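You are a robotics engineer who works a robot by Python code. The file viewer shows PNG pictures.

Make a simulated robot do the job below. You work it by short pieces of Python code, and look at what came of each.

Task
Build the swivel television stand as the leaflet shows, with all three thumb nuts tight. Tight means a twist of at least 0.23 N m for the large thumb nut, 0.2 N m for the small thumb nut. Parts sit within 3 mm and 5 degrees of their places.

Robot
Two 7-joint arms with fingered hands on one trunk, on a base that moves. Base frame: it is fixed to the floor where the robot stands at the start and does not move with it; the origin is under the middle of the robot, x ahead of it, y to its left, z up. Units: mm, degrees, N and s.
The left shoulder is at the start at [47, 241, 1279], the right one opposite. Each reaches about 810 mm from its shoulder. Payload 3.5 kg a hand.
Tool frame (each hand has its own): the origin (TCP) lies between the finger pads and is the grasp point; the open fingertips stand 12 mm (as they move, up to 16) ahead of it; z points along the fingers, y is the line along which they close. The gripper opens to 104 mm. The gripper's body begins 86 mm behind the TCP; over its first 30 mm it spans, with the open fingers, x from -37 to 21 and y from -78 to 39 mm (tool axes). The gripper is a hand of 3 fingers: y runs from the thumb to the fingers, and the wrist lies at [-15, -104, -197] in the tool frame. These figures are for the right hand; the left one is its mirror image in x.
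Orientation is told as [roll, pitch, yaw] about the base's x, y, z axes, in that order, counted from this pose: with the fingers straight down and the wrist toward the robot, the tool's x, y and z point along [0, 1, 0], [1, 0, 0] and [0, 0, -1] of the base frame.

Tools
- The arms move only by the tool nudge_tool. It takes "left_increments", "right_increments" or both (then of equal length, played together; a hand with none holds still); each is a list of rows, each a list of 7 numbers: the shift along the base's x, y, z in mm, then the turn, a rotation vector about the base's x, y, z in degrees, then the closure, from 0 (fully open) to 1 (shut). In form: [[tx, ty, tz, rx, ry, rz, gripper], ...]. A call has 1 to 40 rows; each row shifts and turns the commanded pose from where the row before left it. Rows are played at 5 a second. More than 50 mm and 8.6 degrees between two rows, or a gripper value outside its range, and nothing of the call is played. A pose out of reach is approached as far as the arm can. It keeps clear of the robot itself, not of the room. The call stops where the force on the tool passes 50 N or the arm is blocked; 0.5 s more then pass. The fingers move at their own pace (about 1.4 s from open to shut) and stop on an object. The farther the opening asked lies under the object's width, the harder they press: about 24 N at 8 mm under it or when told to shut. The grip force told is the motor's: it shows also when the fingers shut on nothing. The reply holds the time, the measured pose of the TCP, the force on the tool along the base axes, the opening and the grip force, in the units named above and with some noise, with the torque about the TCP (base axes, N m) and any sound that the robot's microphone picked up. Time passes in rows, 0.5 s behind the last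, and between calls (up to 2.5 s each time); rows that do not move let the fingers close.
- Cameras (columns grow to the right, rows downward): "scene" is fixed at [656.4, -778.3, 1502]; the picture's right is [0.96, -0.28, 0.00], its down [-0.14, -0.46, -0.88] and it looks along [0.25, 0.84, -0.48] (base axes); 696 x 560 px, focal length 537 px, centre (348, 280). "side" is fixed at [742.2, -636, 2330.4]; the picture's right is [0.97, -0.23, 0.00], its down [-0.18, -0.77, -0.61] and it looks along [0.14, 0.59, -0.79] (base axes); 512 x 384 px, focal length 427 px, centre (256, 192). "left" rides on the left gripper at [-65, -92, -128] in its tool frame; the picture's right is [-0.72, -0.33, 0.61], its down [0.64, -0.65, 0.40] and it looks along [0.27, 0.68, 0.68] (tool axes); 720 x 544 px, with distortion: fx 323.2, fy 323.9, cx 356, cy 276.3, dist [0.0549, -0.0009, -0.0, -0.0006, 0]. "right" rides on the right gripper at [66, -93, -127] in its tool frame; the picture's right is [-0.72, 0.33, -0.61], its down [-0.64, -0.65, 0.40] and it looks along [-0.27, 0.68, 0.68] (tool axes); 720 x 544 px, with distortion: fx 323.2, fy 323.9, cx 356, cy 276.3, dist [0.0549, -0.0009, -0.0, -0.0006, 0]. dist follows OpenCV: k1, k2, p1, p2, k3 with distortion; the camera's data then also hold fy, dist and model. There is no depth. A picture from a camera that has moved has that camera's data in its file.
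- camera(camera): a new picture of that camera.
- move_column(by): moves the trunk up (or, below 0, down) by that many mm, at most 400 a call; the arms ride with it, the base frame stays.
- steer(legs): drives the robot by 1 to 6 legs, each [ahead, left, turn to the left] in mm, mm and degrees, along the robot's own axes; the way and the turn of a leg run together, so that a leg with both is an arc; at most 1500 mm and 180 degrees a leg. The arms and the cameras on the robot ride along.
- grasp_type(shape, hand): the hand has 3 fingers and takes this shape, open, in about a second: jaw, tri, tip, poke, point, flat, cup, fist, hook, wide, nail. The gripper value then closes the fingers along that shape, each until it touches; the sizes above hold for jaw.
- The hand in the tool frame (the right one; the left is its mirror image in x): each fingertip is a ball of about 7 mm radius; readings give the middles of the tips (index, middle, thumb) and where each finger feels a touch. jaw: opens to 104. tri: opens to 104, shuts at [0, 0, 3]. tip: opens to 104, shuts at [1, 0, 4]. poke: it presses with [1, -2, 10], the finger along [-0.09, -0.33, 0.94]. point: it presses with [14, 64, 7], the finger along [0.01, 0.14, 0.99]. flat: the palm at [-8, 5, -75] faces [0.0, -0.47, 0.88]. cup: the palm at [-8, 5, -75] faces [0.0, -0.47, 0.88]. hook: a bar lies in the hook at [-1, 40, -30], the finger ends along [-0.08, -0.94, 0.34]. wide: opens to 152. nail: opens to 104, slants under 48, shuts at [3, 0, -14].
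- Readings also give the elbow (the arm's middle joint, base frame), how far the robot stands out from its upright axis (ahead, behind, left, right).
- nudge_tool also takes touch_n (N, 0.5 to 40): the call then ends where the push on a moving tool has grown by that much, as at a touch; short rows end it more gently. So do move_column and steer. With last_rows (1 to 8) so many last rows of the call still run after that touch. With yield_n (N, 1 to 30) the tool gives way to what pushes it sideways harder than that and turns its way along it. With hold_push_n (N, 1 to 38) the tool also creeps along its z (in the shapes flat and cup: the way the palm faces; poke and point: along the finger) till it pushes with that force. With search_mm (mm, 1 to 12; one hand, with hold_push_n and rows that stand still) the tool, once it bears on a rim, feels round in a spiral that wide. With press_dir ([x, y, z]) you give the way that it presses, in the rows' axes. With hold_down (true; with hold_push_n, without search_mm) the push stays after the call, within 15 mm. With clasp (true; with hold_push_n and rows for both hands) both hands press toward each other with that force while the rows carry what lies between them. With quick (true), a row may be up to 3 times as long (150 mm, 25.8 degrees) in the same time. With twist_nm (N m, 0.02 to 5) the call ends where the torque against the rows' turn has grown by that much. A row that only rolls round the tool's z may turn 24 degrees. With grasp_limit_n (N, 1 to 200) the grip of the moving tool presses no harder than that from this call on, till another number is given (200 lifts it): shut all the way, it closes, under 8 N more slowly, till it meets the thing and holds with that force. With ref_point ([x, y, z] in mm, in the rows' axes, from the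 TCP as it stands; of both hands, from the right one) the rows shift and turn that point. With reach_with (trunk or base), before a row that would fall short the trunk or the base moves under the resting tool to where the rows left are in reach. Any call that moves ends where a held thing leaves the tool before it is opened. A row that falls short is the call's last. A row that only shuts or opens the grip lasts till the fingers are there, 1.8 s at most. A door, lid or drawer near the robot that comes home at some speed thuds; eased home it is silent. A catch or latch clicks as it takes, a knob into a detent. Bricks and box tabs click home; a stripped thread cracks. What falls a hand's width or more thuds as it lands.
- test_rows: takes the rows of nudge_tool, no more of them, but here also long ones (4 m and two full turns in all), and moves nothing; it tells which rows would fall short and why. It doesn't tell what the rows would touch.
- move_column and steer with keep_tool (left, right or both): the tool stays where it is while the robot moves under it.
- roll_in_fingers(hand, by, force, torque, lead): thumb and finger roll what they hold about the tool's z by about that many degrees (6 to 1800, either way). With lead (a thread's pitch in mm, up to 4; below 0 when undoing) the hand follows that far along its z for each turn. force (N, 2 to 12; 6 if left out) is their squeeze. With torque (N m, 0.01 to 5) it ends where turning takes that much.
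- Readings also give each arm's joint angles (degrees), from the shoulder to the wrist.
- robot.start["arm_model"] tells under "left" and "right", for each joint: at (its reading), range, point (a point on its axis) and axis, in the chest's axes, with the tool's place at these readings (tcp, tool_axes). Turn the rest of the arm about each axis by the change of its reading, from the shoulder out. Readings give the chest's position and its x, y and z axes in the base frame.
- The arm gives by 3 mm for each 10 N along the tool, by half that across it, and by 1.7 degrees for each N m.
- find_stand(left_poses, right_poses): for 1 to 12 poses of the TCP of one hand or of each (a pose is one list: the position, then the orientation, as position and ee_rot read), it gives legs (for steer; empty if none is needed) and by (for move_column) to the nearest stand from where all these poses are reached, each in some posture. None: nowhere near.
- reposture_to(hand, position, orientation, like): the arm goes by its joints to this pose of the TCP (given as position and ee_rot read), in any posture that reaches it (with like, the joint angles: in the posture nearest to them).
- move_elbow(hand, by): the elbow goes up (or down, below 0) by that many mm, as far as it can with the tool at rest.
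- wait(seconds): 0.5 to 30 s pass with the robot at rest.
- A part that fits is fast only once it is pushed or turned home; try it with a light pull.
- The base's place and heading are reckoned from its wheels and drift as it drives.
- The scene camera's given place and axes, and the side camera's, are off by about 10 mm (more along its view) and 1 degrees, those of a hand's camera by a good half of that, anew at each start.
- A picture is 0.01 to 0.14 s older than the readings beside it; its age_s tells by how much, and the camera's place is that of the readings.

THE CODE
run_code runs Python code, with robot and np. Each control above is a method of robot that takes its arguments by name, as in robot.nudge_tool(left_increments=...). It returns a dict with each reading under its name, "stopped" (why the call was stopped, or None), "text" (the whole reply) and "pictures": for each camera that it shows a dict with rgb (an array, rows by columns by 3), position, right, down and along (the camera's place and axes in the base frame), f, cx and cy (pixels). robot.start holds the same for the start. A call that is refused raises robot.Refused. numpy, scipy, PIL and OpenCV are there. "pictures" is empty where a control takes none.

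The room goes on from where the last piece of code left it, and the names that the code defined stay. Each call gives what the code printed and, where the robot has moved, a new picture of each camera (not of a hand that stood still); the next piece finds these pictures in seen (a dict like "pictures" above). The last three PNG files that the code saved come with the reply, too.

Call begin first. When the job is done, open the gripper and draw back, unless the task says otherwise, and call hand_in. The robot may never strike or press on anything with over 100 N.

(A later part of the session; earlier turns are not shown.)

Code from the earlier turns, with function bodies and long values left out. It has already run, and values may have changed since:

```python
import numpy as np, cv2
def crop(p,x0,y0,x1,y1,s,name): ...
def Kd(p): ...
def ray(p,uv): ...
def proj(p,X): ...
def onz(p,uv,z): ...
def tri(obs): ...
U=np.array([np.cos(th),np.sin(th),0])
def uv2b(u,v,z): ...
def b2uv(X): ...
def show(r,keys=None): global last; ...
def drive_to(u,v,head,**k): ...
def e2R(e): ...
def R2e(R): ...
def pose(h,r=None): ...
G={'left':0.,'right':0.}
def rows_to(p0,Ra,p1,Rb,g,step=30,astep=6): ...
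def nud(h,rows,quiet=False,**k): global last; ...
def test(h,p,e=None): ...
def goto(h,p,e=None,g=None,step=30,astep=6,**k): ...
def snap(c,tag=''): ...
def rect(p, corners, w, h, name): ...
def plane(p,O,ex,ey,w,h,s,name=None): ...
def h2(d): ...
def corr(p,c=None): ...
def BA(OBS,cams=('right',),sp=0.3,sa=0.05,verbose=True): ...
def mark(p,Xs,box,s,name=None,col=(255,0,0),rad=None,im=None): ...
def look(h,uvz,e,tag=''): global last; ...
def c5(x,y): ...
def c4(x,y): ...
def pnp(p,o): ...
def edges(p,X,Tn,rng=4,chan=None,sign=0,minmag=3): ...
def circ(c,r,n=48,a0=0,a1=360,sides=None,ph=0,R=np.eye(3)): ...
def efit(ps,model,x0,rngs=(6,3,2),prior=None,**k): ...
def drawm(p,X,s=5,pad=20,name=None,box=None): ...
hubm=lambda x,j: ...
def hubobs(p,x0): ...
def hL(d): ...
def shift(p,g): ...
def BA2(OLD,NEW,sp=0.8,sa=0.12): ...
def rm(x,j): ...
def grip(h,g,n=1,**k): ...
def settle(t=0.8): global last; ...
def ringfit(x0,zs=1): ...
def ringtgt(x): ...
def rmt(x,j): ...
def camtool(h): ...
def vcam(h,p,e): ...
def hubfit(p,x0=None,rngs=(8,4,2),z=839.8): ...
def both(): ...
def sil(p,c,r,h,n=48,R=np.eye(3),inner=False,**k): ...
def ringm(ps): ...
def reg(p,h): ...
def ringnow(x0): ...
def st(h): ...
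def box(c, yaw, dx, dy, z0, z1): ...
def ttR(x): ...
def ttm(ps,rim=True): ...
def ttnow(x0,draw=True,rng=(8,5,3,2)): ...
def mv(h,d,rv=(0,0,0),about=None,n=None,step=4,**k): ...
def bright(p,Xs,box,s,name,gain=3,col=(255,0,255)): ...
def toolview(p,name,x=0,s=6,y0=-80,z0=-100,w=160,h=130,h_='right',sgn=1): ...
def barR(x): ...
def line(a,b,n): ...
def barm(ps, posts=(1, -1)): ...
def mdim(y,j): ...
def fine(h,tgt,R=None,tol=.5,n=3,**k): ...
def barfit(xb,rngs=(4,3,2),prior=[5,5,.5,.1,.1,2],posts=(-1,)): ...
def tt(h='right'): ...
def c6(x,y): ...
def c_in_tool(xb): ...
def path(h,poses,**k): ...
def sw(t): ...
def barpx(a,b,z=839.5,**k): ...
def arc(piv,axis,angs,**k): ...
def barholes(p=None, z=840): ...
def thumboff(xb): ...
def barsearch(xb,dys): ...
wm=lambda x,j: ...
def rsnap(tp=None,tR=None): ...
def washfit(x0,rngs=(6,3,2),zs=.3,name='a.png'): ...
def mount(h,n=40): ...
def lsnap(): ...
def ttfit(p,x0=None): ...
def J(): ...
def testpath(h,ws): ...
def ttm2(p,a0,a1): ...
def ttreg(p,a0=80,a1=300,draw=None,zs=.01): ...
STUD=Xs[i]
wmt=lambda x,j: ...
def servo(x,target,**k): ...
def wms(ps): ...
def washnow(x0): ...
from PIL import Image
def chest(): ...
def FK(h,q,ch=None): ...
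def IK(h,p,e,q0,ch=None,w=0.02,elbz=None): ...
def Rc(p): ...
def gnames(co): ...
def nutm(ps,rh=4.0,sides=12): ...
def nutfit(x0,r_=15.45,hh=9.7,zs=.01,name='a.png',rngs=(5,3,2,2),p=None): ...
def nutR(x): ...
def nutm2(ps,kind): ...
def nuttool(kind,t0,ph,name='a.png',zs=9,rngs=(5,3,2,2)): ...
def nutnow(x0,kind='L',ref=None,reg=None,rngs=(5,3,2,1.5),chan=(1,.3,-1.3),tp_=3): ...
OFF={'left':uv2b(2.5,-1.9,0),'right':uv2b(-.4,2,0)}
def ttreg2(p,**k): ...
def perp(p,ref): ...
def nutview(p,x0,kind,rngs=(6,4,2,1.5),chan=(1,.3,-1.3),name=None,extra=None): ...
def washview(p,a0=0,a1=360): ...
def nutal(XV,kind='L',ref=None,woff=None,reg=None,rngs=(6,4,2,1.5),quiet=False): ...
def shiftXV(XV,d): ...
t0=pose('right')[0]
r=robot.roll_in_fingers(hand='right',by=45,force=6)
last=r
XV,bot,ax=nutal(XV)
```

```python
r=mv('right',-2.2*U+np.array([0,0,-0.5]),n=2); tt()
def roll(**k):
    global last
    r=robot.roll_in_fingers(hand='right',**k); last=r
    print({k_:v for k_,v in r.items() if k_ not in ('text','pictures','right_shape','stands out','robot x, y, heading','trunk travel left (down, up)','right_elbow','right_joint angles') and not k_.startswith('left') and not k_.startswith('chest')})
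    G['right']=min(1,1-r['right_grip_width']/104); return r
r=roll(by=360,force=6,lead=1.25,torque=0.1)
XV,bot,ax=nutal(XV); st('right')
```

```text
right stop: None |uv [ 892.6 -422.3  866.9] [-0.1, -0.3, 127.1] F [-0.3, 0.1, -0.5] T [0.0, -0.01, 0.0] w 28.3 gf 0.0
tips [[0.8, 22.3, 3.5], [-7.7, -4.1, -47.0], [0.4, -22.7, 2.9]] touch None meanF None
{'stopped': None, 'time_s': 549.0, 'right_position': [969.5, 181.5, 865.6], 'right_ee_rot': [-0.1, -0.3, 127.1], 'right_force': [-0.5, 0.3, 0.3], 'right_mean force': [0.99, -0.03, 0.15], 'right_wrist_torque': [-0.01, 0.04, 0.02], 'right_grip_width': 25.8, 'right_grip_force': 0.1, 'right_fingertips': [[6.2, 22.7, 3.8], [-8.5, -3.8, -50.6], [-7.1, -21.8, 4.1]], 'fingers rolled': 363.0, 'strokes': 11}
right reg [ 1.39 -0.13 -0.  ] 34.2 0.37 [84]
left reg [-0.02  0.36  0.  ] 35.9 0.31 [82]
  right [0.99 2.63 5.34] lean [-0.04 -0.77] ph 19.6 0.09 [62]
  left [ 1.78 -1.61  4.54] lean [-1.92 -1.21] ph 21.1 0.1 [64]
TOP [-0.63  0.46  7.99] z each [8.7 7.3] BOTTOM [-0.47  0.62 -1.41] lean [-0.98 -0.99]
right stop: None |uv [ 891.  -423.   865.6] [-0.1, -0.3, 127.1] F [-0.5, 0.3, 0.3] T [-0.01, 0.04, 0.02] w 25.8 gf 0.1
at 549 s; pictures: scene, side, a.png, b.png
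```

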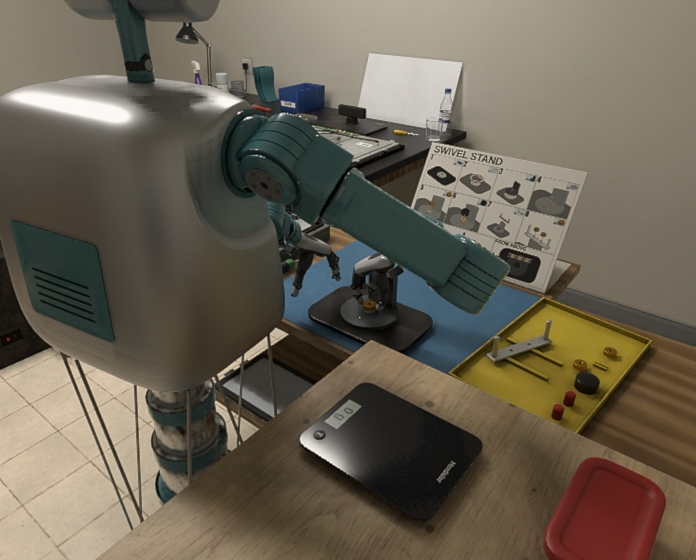

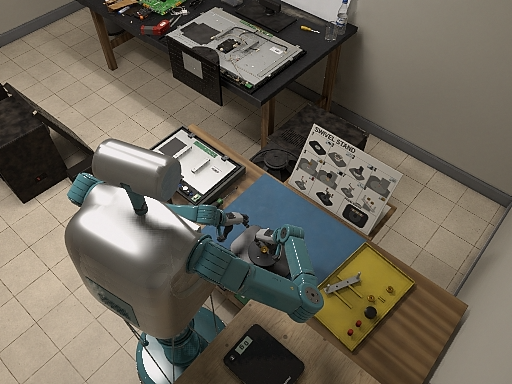

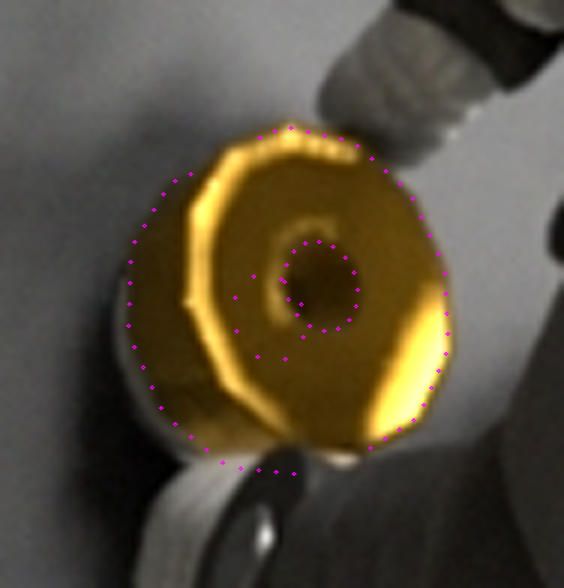

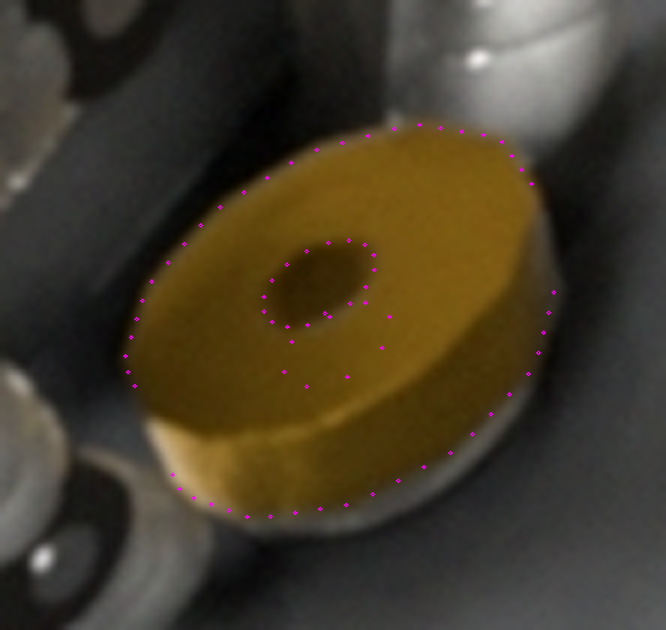

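```python
r=roll(by=360,force=6,lead=2,torque=0.1)
XV,bot,ax=nutal(shiftXV(XV,np.array([0,0,-2]))); st('right')
```

```text
{'stopped': None, 'time_s': 571.7, 'right_position': [970.8, 182.3, 863.0], 'right_ee_rot': [-0.1, -0.3, 127.1], 'right_force': [0.1, -0.1, 0.8], 'right_mean force': [0.22, 0.06, 0.13], 'right_wrist_torque': [-0.01, 0.01, -0.02], 'right_grip_width': 22.7, 'right_grip_force': 0.1, 'right_fingertips': [[8.5, 22.1, 5.3], [-9.1, -4.7, -49.3], [-7.5, -21.7, 3.7]], 'fingers rolled': 361.0, 'strokes': 10}
right reg [-1.59  0.42 -0.  ] 34.3 0.34 [83]
left reg [ 0.03 -0.03  0.  ] 36.0 0.33 [81]
  right [0.75 2.47 3.79] lean [-0.01 -1.06] ph 3.3 0.16 [64]
  left [ 1.79 -1.68  2.65] lean [-2.75 -0.52] ph 29.5 0.15 [64]
TOP [-0.74  0.49  6.21] z each [6.8 5.6] BOTTOM [-0.51  0.62 -3.18] lean [-1.38 -0.79]
right stop: None |uv [ 892.5 -423.1  863. ] [-0.1, -0.3, 127.1] F [0.1, -0.1, 0.8] T [-0.01, 0.01, -0.02] w 22.7 gf 0.1
at 572 s; pictures: scene, side, a.png, b.png
```

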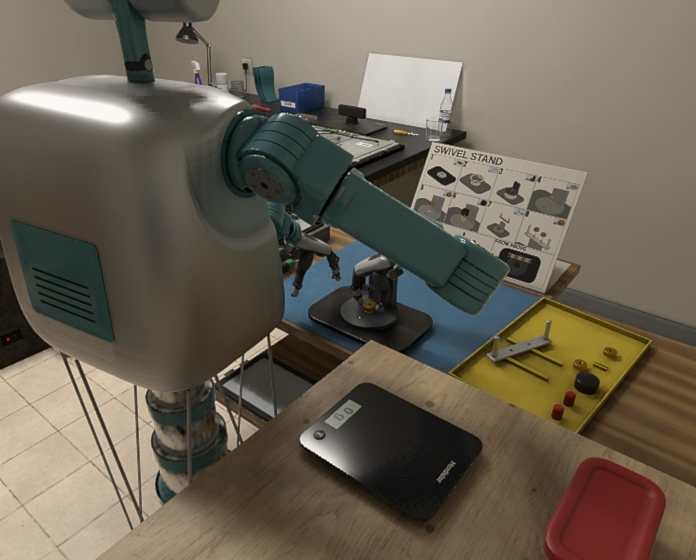

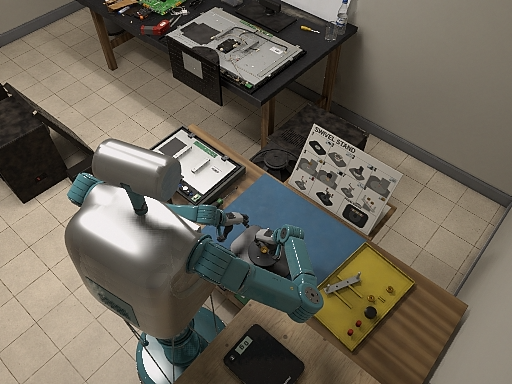

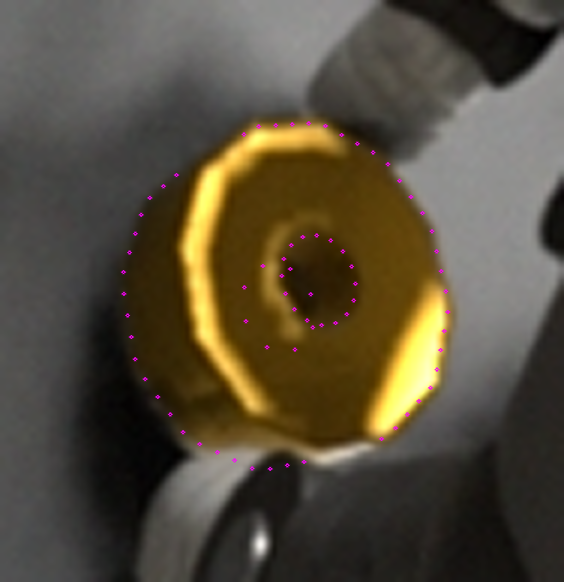

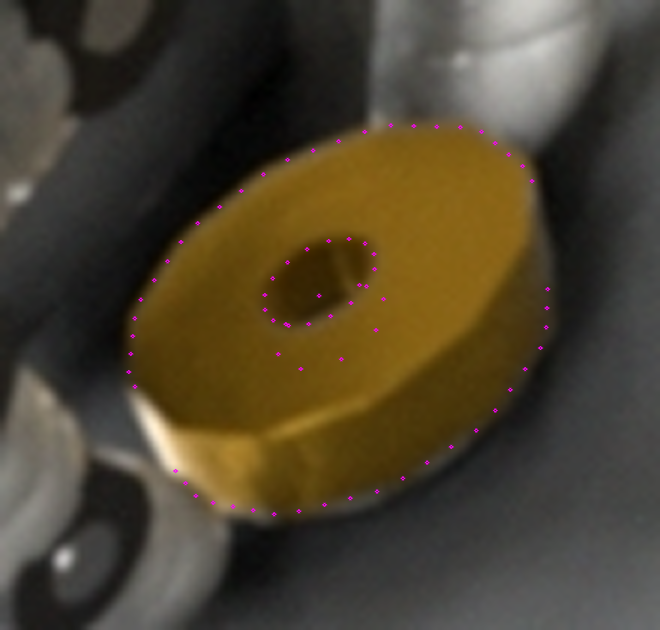

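```python
r=roll(by=360,force=6,lead=1,torque=0.1)
XV,bot,ax=nutal(shiftXV(XV,np.array([0,0,-1.5]))); st('right')
```

```text
{'stopped': 'the twist at the wrist rose to the torque asked for', 'time_s': 602.4, 'right_position': [965.4, 177.1, 862.0], 'right_ee_rot': [0.5, -0.4, 127.1], 'right_force': [0.2, 0.5, 0.5], 'right_wrist_torque': [0.03, 0.03, 0.01], 'right_grip_width': 44.9, 'right_grip_force': 0.2, 'right_fingertips': [[-0.2, 29.8, 4.0], [-8.5, -3.3, -46.1], [-0.3, -29.6, 3.1]], 'fingers rolled': 335.0, 'strokes': 9}
right reg [ 0.87  0.49 -0.  ] 34.3 0.33 [83]
left reg [ 0.09 -0.26  0.  ] 36.2 0.46 [79]
  right [0.78 2.19 2.95] lean [-0.38 -0.11] ph 3.2 0.11 [64]
  left [ 1.56 -1.61  1.73] lean [-1.69  0.54] ph 1.0 0.1 [64]
TOP [-0.7   0.36  5.08] z each [5.8 4.4] BOTTOM [-0.53  0.33 -4.32] lean [-1.03  0.22]
right stop: the twist at the wrist rose to the torque asked for |uv [ 885.1 -424.2  862. ] [0.5, -0.4, 127.1] F [0.2, 0.5, 0.5] T [0.03, 0.03, 0.01] w 44.9 gf 0.2
at 602 s; pictures: scene, right, side, a.png, b.png
```

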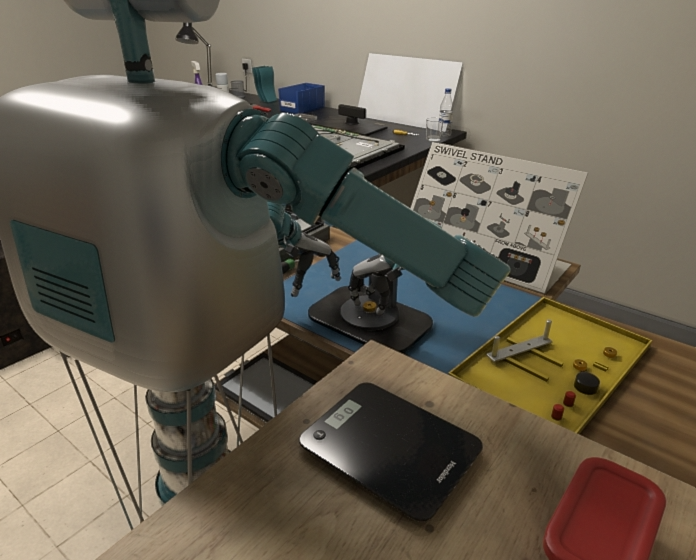

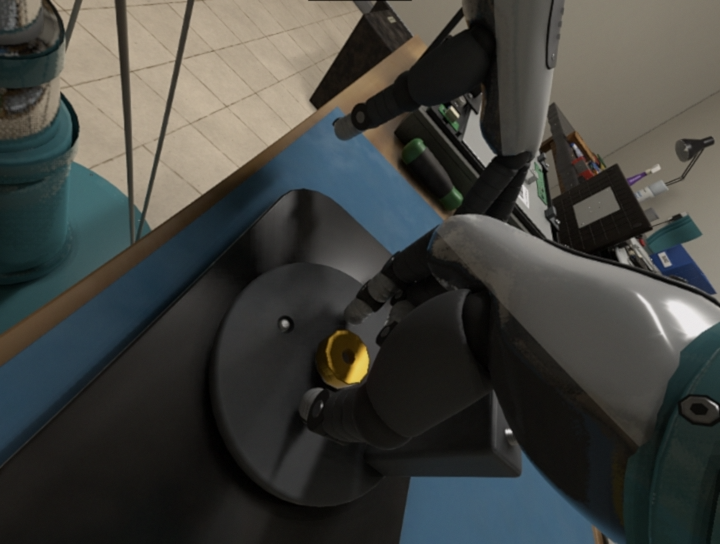

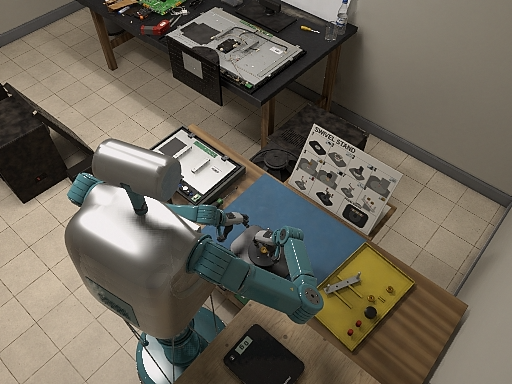

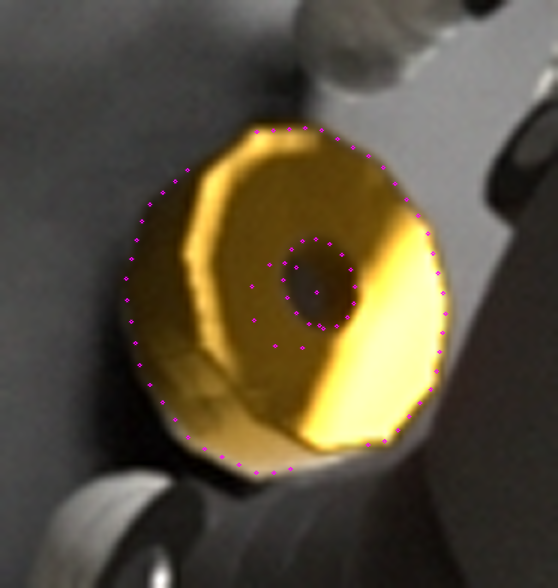

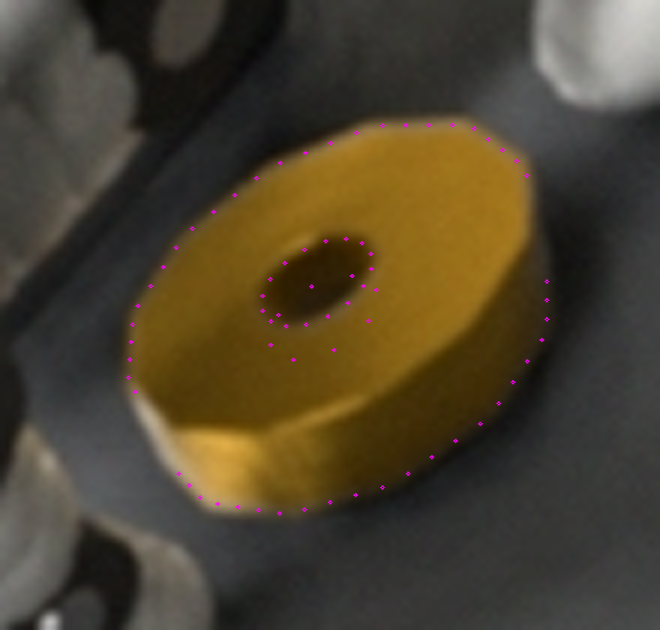

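```python
r=mv('right',[0,0,16],n=3,touch_n=4)
r=robot.grasp_type(shape='tri',hand='right'); last=r; G['right']=0
r=grip('right',0.62,n=2); tt()
r=goto('right',uv2b(891.5,-423,878),[0,0,137],step=3,astep=2,touch_n=3)
r=goto('right',uv2b(891.5,-423,864),[0,0,137],step=3,touch_n=3); settle(.5); st('right'); tt()
pr=ttreg2(rsnap()); tp,tR=pose('right')
NT=STUD+uv2b(-.6,.4,5.1)
tips=np.array(last['right_fingertips'])@tR.T+tp
q2=dict(pr); q2['rgb']=np.clip(pr['rgb']*1.8,0,255).astype(np.uint8)
drawm(q2,np.r_[circ(NT,15,24)[0],tips+OFF['right']],s=6,name='a.png')
pl=ttreg2(lsnap()); q2=dict(pl); q2['rgb']=np.clip(pl['rgb']*1.8,0,255).astype(np.uint8)
drawm(q2,np.r_[circ(NT,15,24)[0],tips+OFF['right']],s=4,name='b.png')
```

```text
right stop: None |uv [ 885.4 -424.4  877.2] [0.5, -0.4, 127.0] F [-0.5, -0.9, -0.2] T [0.0, 0.0, -0.02] w 44.9 gf 0.1
right stop: None |uv [ 885.4 -424.3  877. ] [0.5, -0.4, 127.0] F [-0.6, 0.7, -0.5] T [0.0, 0.03, 0.02] w 38.8 gf 0.1
tips [[9.3, 26.8, 4.2], [-9.2, 26.4, 3.6], [0.1, -27.5, 2.8]] touch None meanF [-0.05, -0.05, -0.07]
right stop: None |uv [ 891.2 -421.7  878.7] [0.1, -0.2, 137.2] F [1.3, 0.1, 0.0] T [0.02, 0.05, 0.01] w 38.9 gf 0.0
right stop: None |uv [ 892.1 -423.8  864.1] [-0.1, 0.3, 137.2] F [-0.7, -0.7, 0.8] T [-0.02, -0.01, 0.01] w 38.9 gf 0.0
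right stop: None |uv [ 891.9 -423.7  864.1] [-0.1, 0.3, 137.2] F [-0.1, 0.5, -0.2] T [0.02, 0.03, 0.05] w 38.9 gf 0.1
tips [[9.3, 26.8, 4.2], [-9.2, 26.4, 3.6], [0.1, -27.5, 2.8]] touch None meanF [-0.3, 0.06, -0.27]
right reg [-0.97 -0.28 -0.  ] 34.4 0.24 [79]
left reg [0.06 0.17 0.  ] 35.5 0.38 [83]
at 610 s; pictures: scene, right, side, a.png, b.png
```

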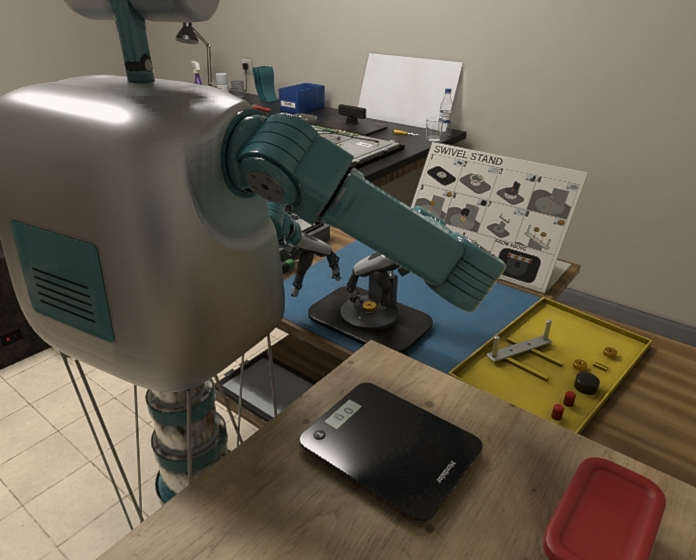

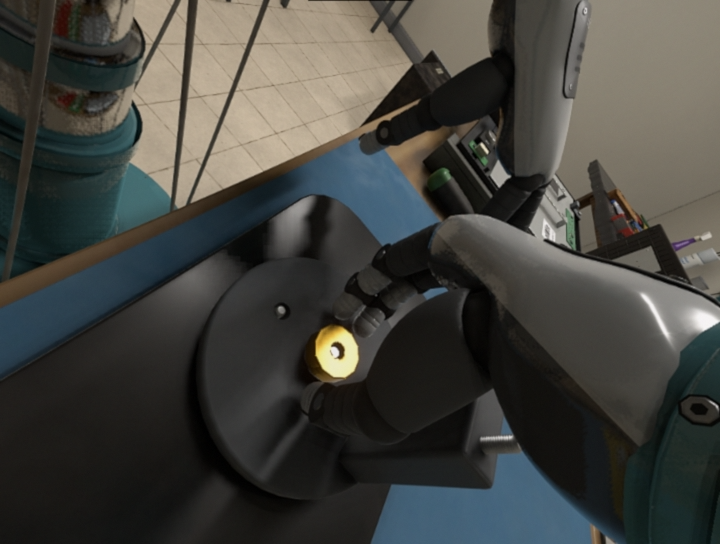

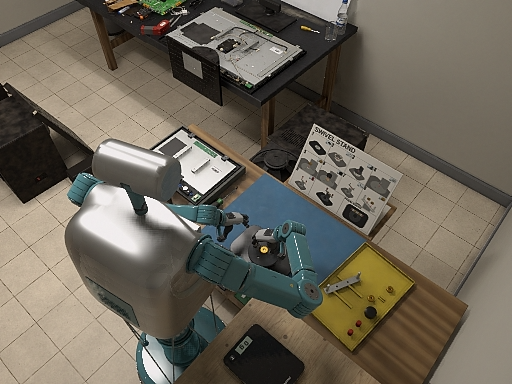

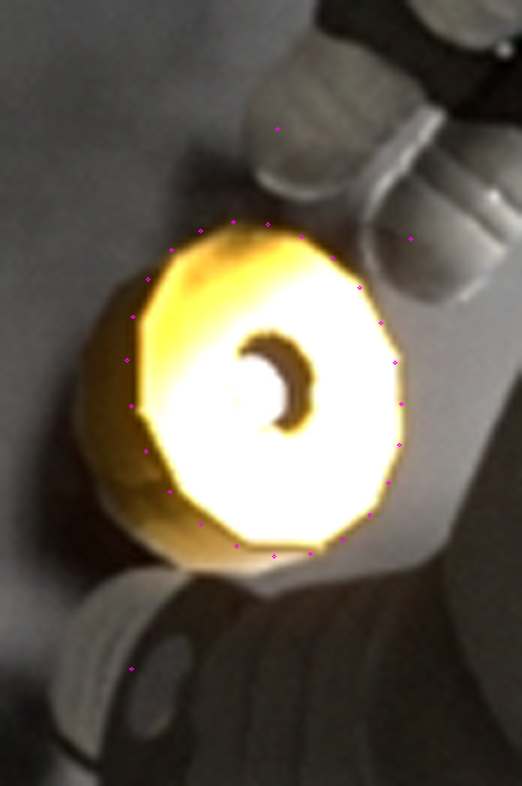

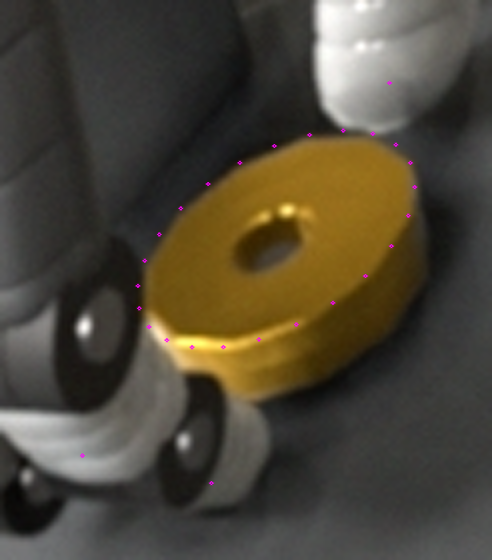

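```python
r=grip('right',1,n=3,grasp_limit_n=18); settle(.8); st('right'); tt()
print([k for k in last if 'mean' in k])
```

```text
right stop: None |uv [ 892.6 -423.8  864. ] [-0.2, 0.2, 137.1] F [0.8, 0.7, -0.2] T [0.01, 0.02, -0.05] w 20.0 gf 14.3
right stop: None |uv [ 892.4 -423.7  863.9] [-0.1, 0.2, 137.2] F [1.5, 0.0, -1.0] T [0.03, 0.01, -0.01] w 19.7 gf 16.6
tips [[8.1, 18.0, 4.0], [-8.2, 16.2, 4.4], [-0.1, -18.4, 2.4]] touch [[8.0, 13.5, 3.9], [-5.9, 12.4, 4.1], [1.1, -13.0, 3.1]] meanF [0.72, 0.82, -0.22]
['left_mean force', 'right_mean force']
at 612 s; pictures: scene, right, side
```

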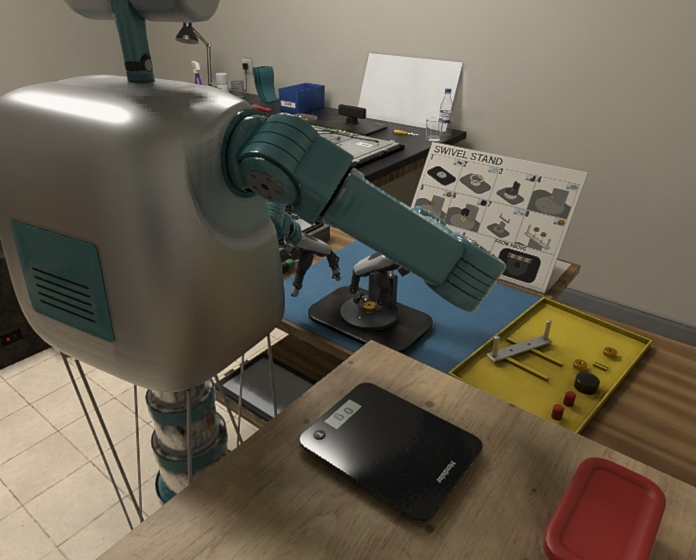

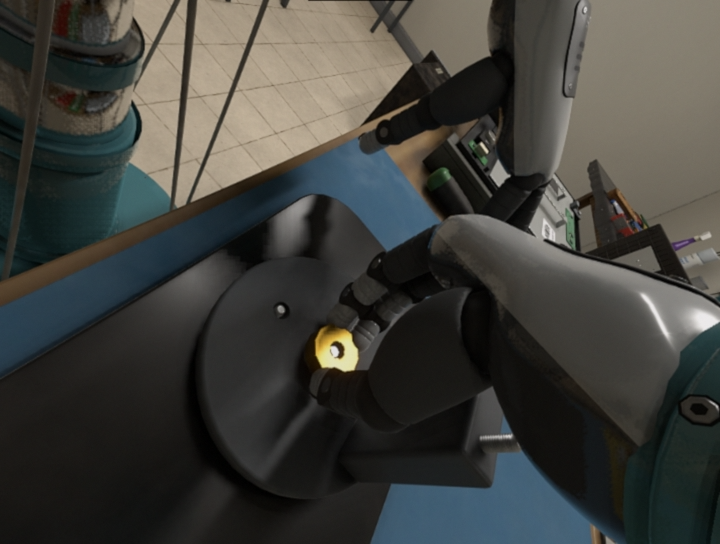

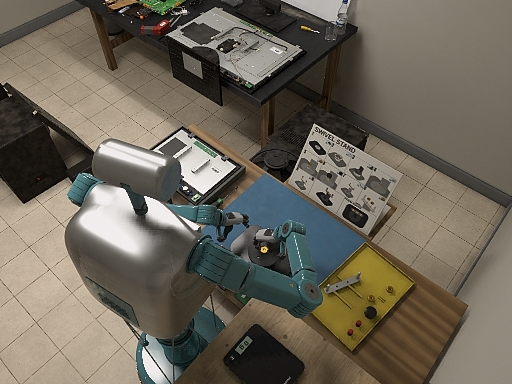

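```python
def tq(n=3):
    T=[];F=[]
    for i in range(n):
        settle(.5); T.append(last['right_wrist_torque']); F.append(last['right_mean force'])
    return np.mean(T,0),np.mean(F,0)
def tighten(goal,ymin,step=3,fmax=7,kind='L',watch=None):
    while True:
        yaw=last['right_ee_rot'][2]
        if yaw-step<ymin: print('range end'); return False
        r=nud('right',[[0,0,0,0,0,-step/2,1]]*2,quiet=True)
        T,F=tq(2)
        snd=[ (k,v) for k,v in r.items() if 'sound' in k or 'hear' in k]
        print('yaw',last['right_ee_rot'][2],'T',T.round(3),'F',F.round(1),'w',last['right_grip_width'],r['stopped'],snd, watch() if watch else '')
        if T[2]>=goal: return True
        if np.linalg.norm(F)>fmax or r['stopped']: print('force'); return False
def wnut():
    p=lsnap(); q=dict(p); q['position']=p['position']+OFF['left']
    x,ax,e,n=nutview(q,XV[1],'L',rngs=(3,2,1.5)); XV[1]=x
    return round(x[3],1)
print(wnut())
ok=tighten(0.31,118,watch=wnut); tt()
```

```text
210.4
yaw 134.2 T [0.   0.03 0.04] F [ 0.6 -0.5  0.2] w 19.5 None [] 211.3
yaw 131.3 T [-0.01  0.01  0.14] F [ 0.3 -0.9  0.1] w 19.6 None [] 212.5
yaw 128.4 T [ 0.01 -0.01  0.2 ] F [-0.1 -0.3  0. ] w 19.5 None [] 213.1
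yaw 125.4 T [0.   0.   0.26] F [ 0.9 -2.2  0. ] w 19.7 None [] 211.1
yaw 122.5 T [0.01 0.04 0.28] F [ 3.  -1.8  0.1] w 19.9 None [] 209.4
yaw 119.3 T [-0.03 -0.01  0.28] F [ 2.4 -0.9  0.4] w 19.0 None [] 205.5
range end
tips [[8.5, 17.6, 3.8], [-9.8, 15.9, 3.7], [-0.8, -18.5, 2.8]] touch [[7.3, 12.6, 3.6], [-6.7, 11.2, 3.4], [0.8, -13.8, 2.7]] meanF [2.38, -1.05, 0.51]
at 622 s; pictures: scene, right, side
```

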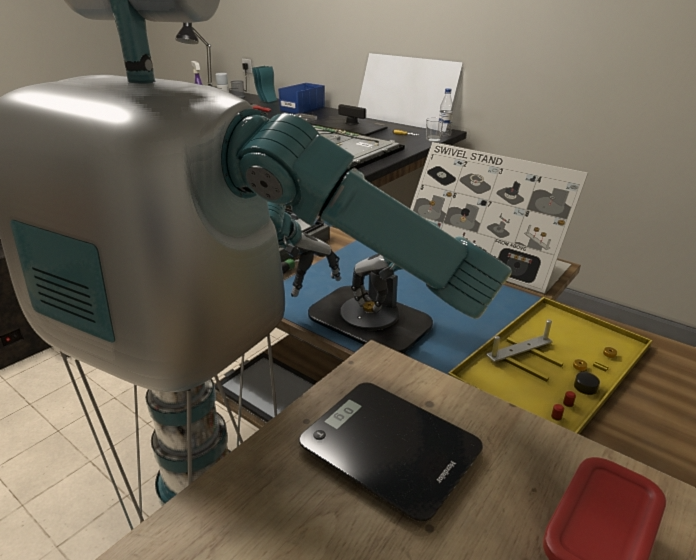

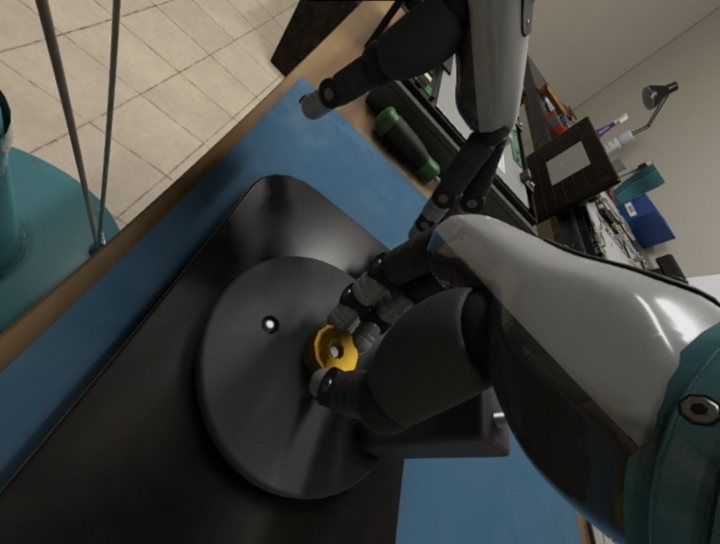

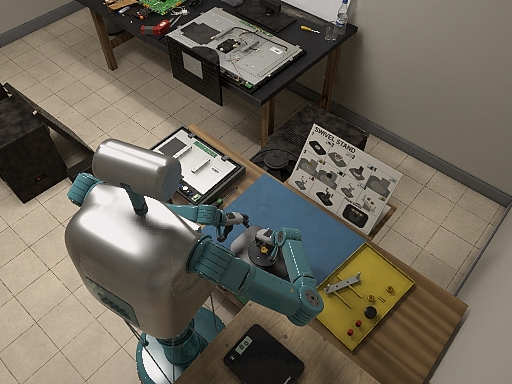

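```python
T,F=tq(4); print(T,F)
p1=lsnap(); q=ttreg2(p1)
a=np.clip(pl['rgb'].astype(float)*2,0,255); b=np.clip(p1['rgb'].astype(float)*2,0,255)
im=np.dstack([a.mean(2),b.mean(2),b.mean(2)]).astype(np.uint8)
Image.fromarray(im[0:450,320:720]).resize((1200,1350),Image.BICUBIC).save('a.png')
```

```text
[0.   0.   0.27] [ 2.5  -0.95 -0.14]
left reg [ 0.06 -0.37  0.  ] 36.3 0.39 [79]
at 624 s; pictures: scene, side, a.png
```

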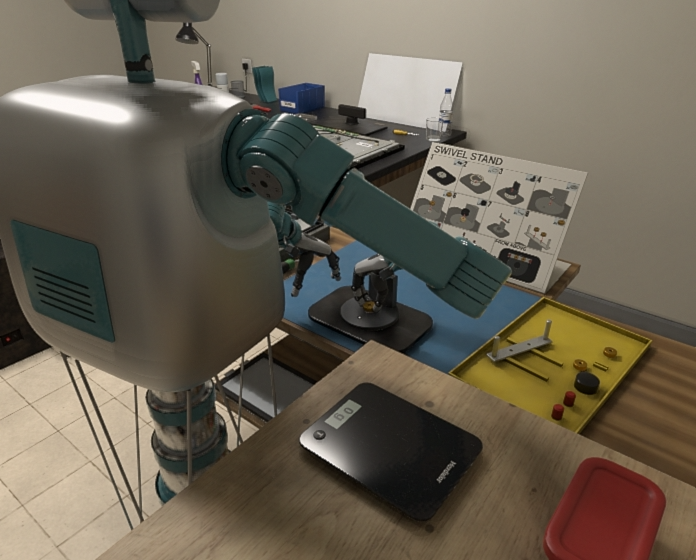

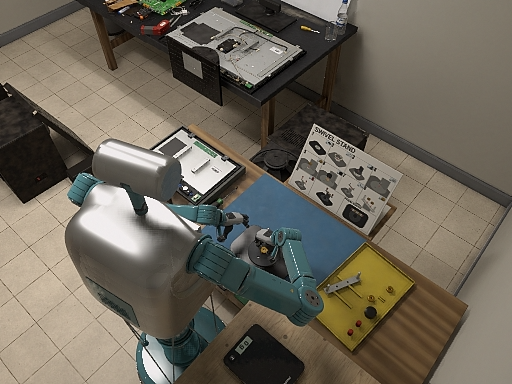

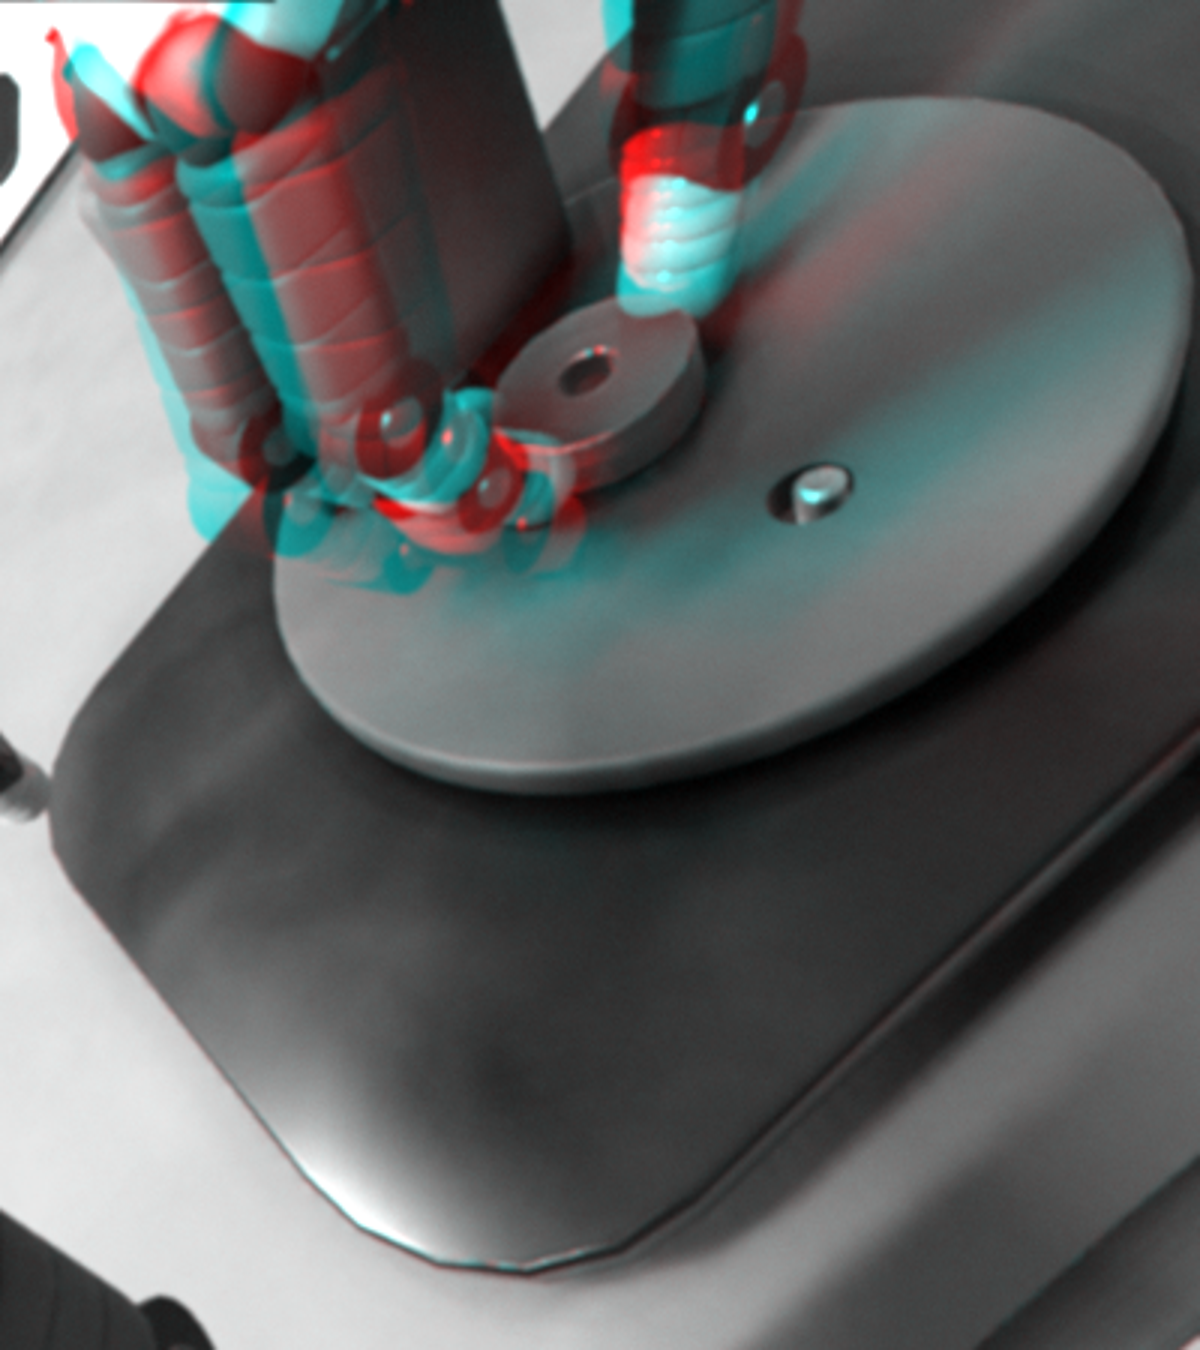

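```python
r=nud('right',[[0,0,0,0,0,2,1]]*2)
r=grip('right',0.68,n=2)
r=mv('right',[0,0,0],rv=(0,0,137-last['right_ee_rot'][2]),n=7,touch_n=4)
T0,F0=tq(4); print('zero',T0,F0, wnut())
r=grip('right',1,n=3,grasp_limit_n=22); settle(.8); st('right'); tt()
ok=tighten(0.335+T0[2],118,watch=wnut); tt(); print(tq(4))
```

```text
right stop: None |uv [ 892.3 -422.2  864. ] [-0.5, 0.0, 123.1] F [2.4, -0.1, 0.3] T [0.01, 0.04, 0.21] w 19.9 gf 18.4
right stop: None |uv [ 891.9 -422.   863.9] [-0.5, 0.1, 122.9] F [0.0, -0.5, 0.1] T [0.02, 0.0, 0.02] w 33.6 gf 0.1
right stop: None |uv [ 891.3 -423.1  864.5] [-0.2, 0.2, 137.2] F [1.0, 0.9, 1.0] T [-0.02, 0.02, 0.03] w 33.2 gf 0.1
zero [-0.01  0.01  0.  ] [ 0.16 -0.18 -0.19] 204.5
right stop: None |uv [ 891.2 -421.6  863.8] [-0.3, 0.2, 137.0] F [-0.6, 0.0, -1.0] T [0.06, -0.02, -0.05] w 22.8 gf 21.5
right stop: None |uv [ 891.5 -421.4  863.9] [-0.4, 0.2, 137.0] F [1.5, 0.1, 0.6] T [0.04, 0.01, -0.08] w 20.4 gf 22.1
tips [[10.2, 18.1, 3.9], [-9.1, 16.4, 3.4], [0.5, -17.6, 4.0]] touch [[8.3, 14.5, 4.5], [-5.5, 13.1, 6.4], [0.1, -13.0, 2.4]] meanF [1.49, 0.15, -0.02]
yaw 134.0 T [-0.01 -0.01 -0.03] F [ 2.6 -0.8  0.5] w 20.4 None [] 205.5
yaw 131.2 T [ 0.01 -0.02  0.03] F [1.6 0.  0.2] w 20.6 None [] 203.8
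yaw 128.1 T [-0.03 -0.04  0.09] F [1.8 0.3 0. ] w 20.6 None [] 204.7
yaw 125.2 T [-0.03  0.01  0.19] F [ 2.6 -1.   0.2] w 20.5 None [] 204.1
yaw 122.6 T [-0.01 -0.01  0.23] F [ 3.6 -1.6  0.2] w 20.2 None [] 203.8
yaw 119.6 T [-0.05 -0.05  0.27] F [ 3.5 -1.2  0.3] w 19.8 None [] 205.1
range end
tips [[9.0, 17.0, 2.4], [-9.6, 15.0, 2.8], [-1.5, -18.7, 3.3]] touch [[8.1, 12.4, 3.0], [-6.4, 10.8, 3.6], [0.9, -13.0, 2.7]] meanF [3.31, -1.21, 0.31]
(array([ 0.01, -0.  ,  0.27]), array([ 4.24, -0.93,  0.04]))
at 646 s; pictures: scene, side
```

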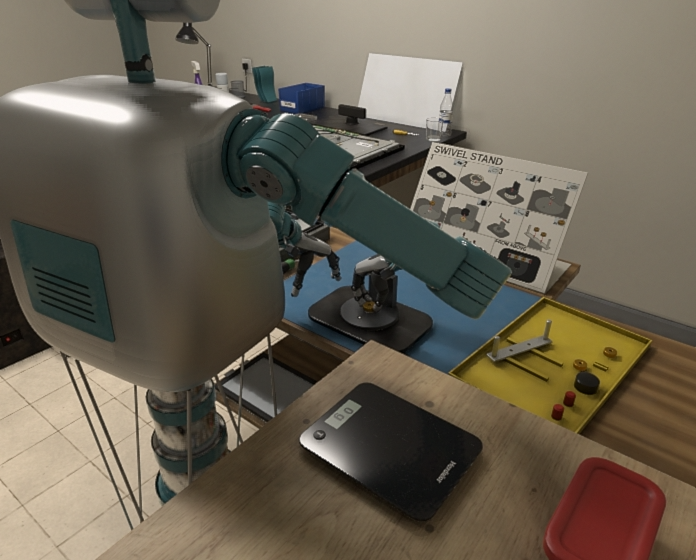

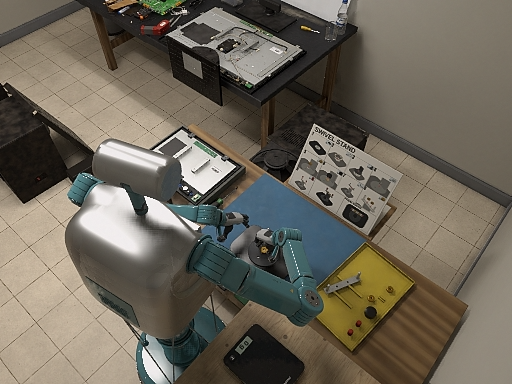

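```python
r=mv('right',np.array([0.7,-0.15,0]),n=1); print(tq(2))
ok=tighten(0.33,110.5,step=2.2,fmax=6,watch=wnut); tt(); print(tq(4))
```

```text
right stop: None |uv [ 892.7 -425.5  863.9] [-0.2, 0.0, 119.5] F [2.8, -0.5, -0.5] T [-0.03, 0.01, 0.28] w 20.0 gf 21.7
(array([0.  , 0.03, 0.29]), array([ 3.33, -0.96,  0.04]))
yaw 117.3 T [ 0.   -0.01  0.29] F [ 3.1 -1.3  0.1] w 19.6 None [] 203.3
yaw 115.1 T [-0.01  0.01  0.28] F [ 2.7 -0.7 -0.1] w 19.6 None [] 200.3
yaw 113.0 T [-0.02 -0.02  0.28] F [ 3.5 -1.   0.3] w 19.5 None [] 198.9
yaw 110.9 T [ 0.03 -0.01  0.28] F [ 4.8  0.2 -0.1] w 19.5 None [] 198.8
range end
tips [[8.7, 18.4, 3.3], [-7.9, 14.8, 2.4], [0.9, -17.6, 1.5]] touch [[8.2, 13.9, 2.7], [-6.5, 10.9, 3.1], [1.2, -12.5, 1.6]] meanF [5.05, 0.16, -0.04]
(array([0.01, 0.  , 0.28]), array([ 5.05,  0.03, -0.1 ]))
at 656 s; pictures: scene, right, side
```

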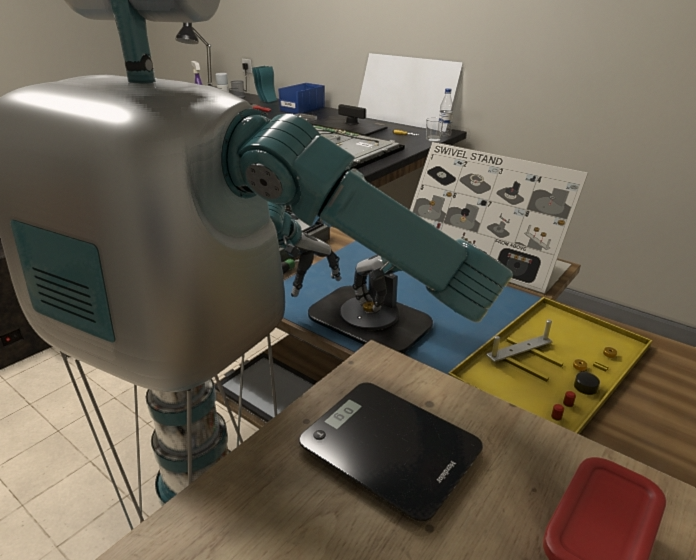

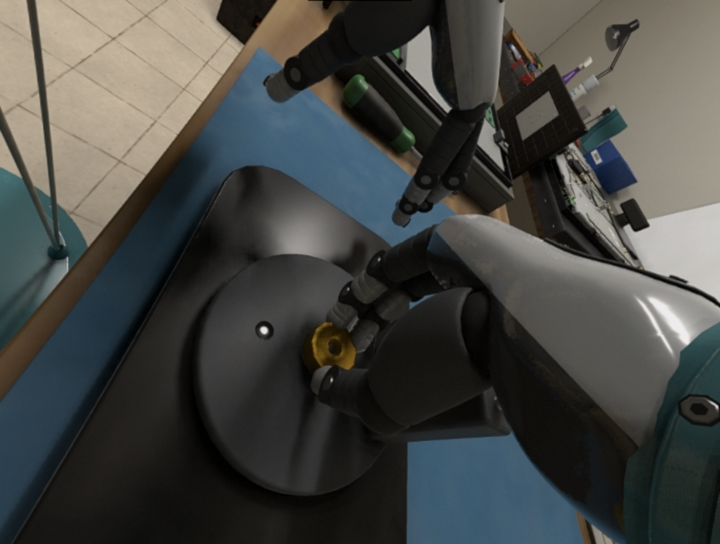

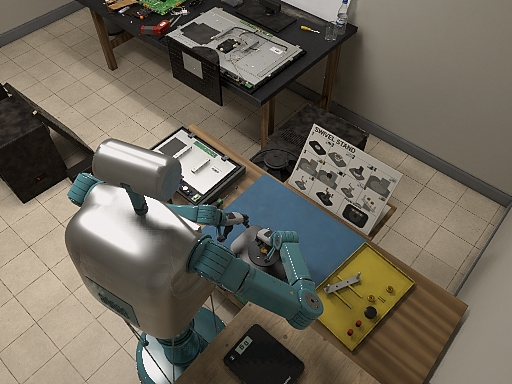

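```python
r=nud('right',[[0,0,0,0,0,2.5,1]]*3)
r=grip('right',0.68,n=2)
r=mv('right',[0,0,0],rv=(0,0,127-last['right_ee_rot'][2]),n=4,touch_n=4)
print(tq(2),wnut())
p1=lsnap(); q=ttreg2(p1)
a=np.clip(pl['rgb'].astype(float)*2,0,255); b=np.clip(p1['rgb'].astype(float)*2,0,255)
im=np.dstack([a.mean(2),b.mean(2),b.mean(2)]).astype(np.uint8)
Image.fromarray(im[0:450,320:720]).resize((1000,1125),Image.BICUBIC).save('a.png')
```

```text
right stop: None |uv [ 894.7 -425.6  863.8] [-0.5, 0.3, 117.9] F [4.0, 1.7, -0.6] T [0.03, -0.04, 0.2] w 19.5 gf 22.0
right stop: None |uv [ 895.  -425.8  863.8] [-0.5, 0.4, 118.3] F [0.0, -0.1, -0.4] T [-0.01, 0.01, -0.02] w 33.1 gf 0.1
right stop: None |uv [ 891.3 -423.6  864.7] [-0.2, -0.1, 126.4] F [0.0, 0.1, -0.3] T [-0.03, 0.02, 0.01] w 33.1 gf 0.1
(array([-0.01,  0.01, -0.02]), array([ 0.07, -0.  ,  0.05])) 196.9
left reg [-0.01 -0.    0.  ] 36.1 0.58 [82]
at 661 s; pictures: scene, right, side, a.png
```

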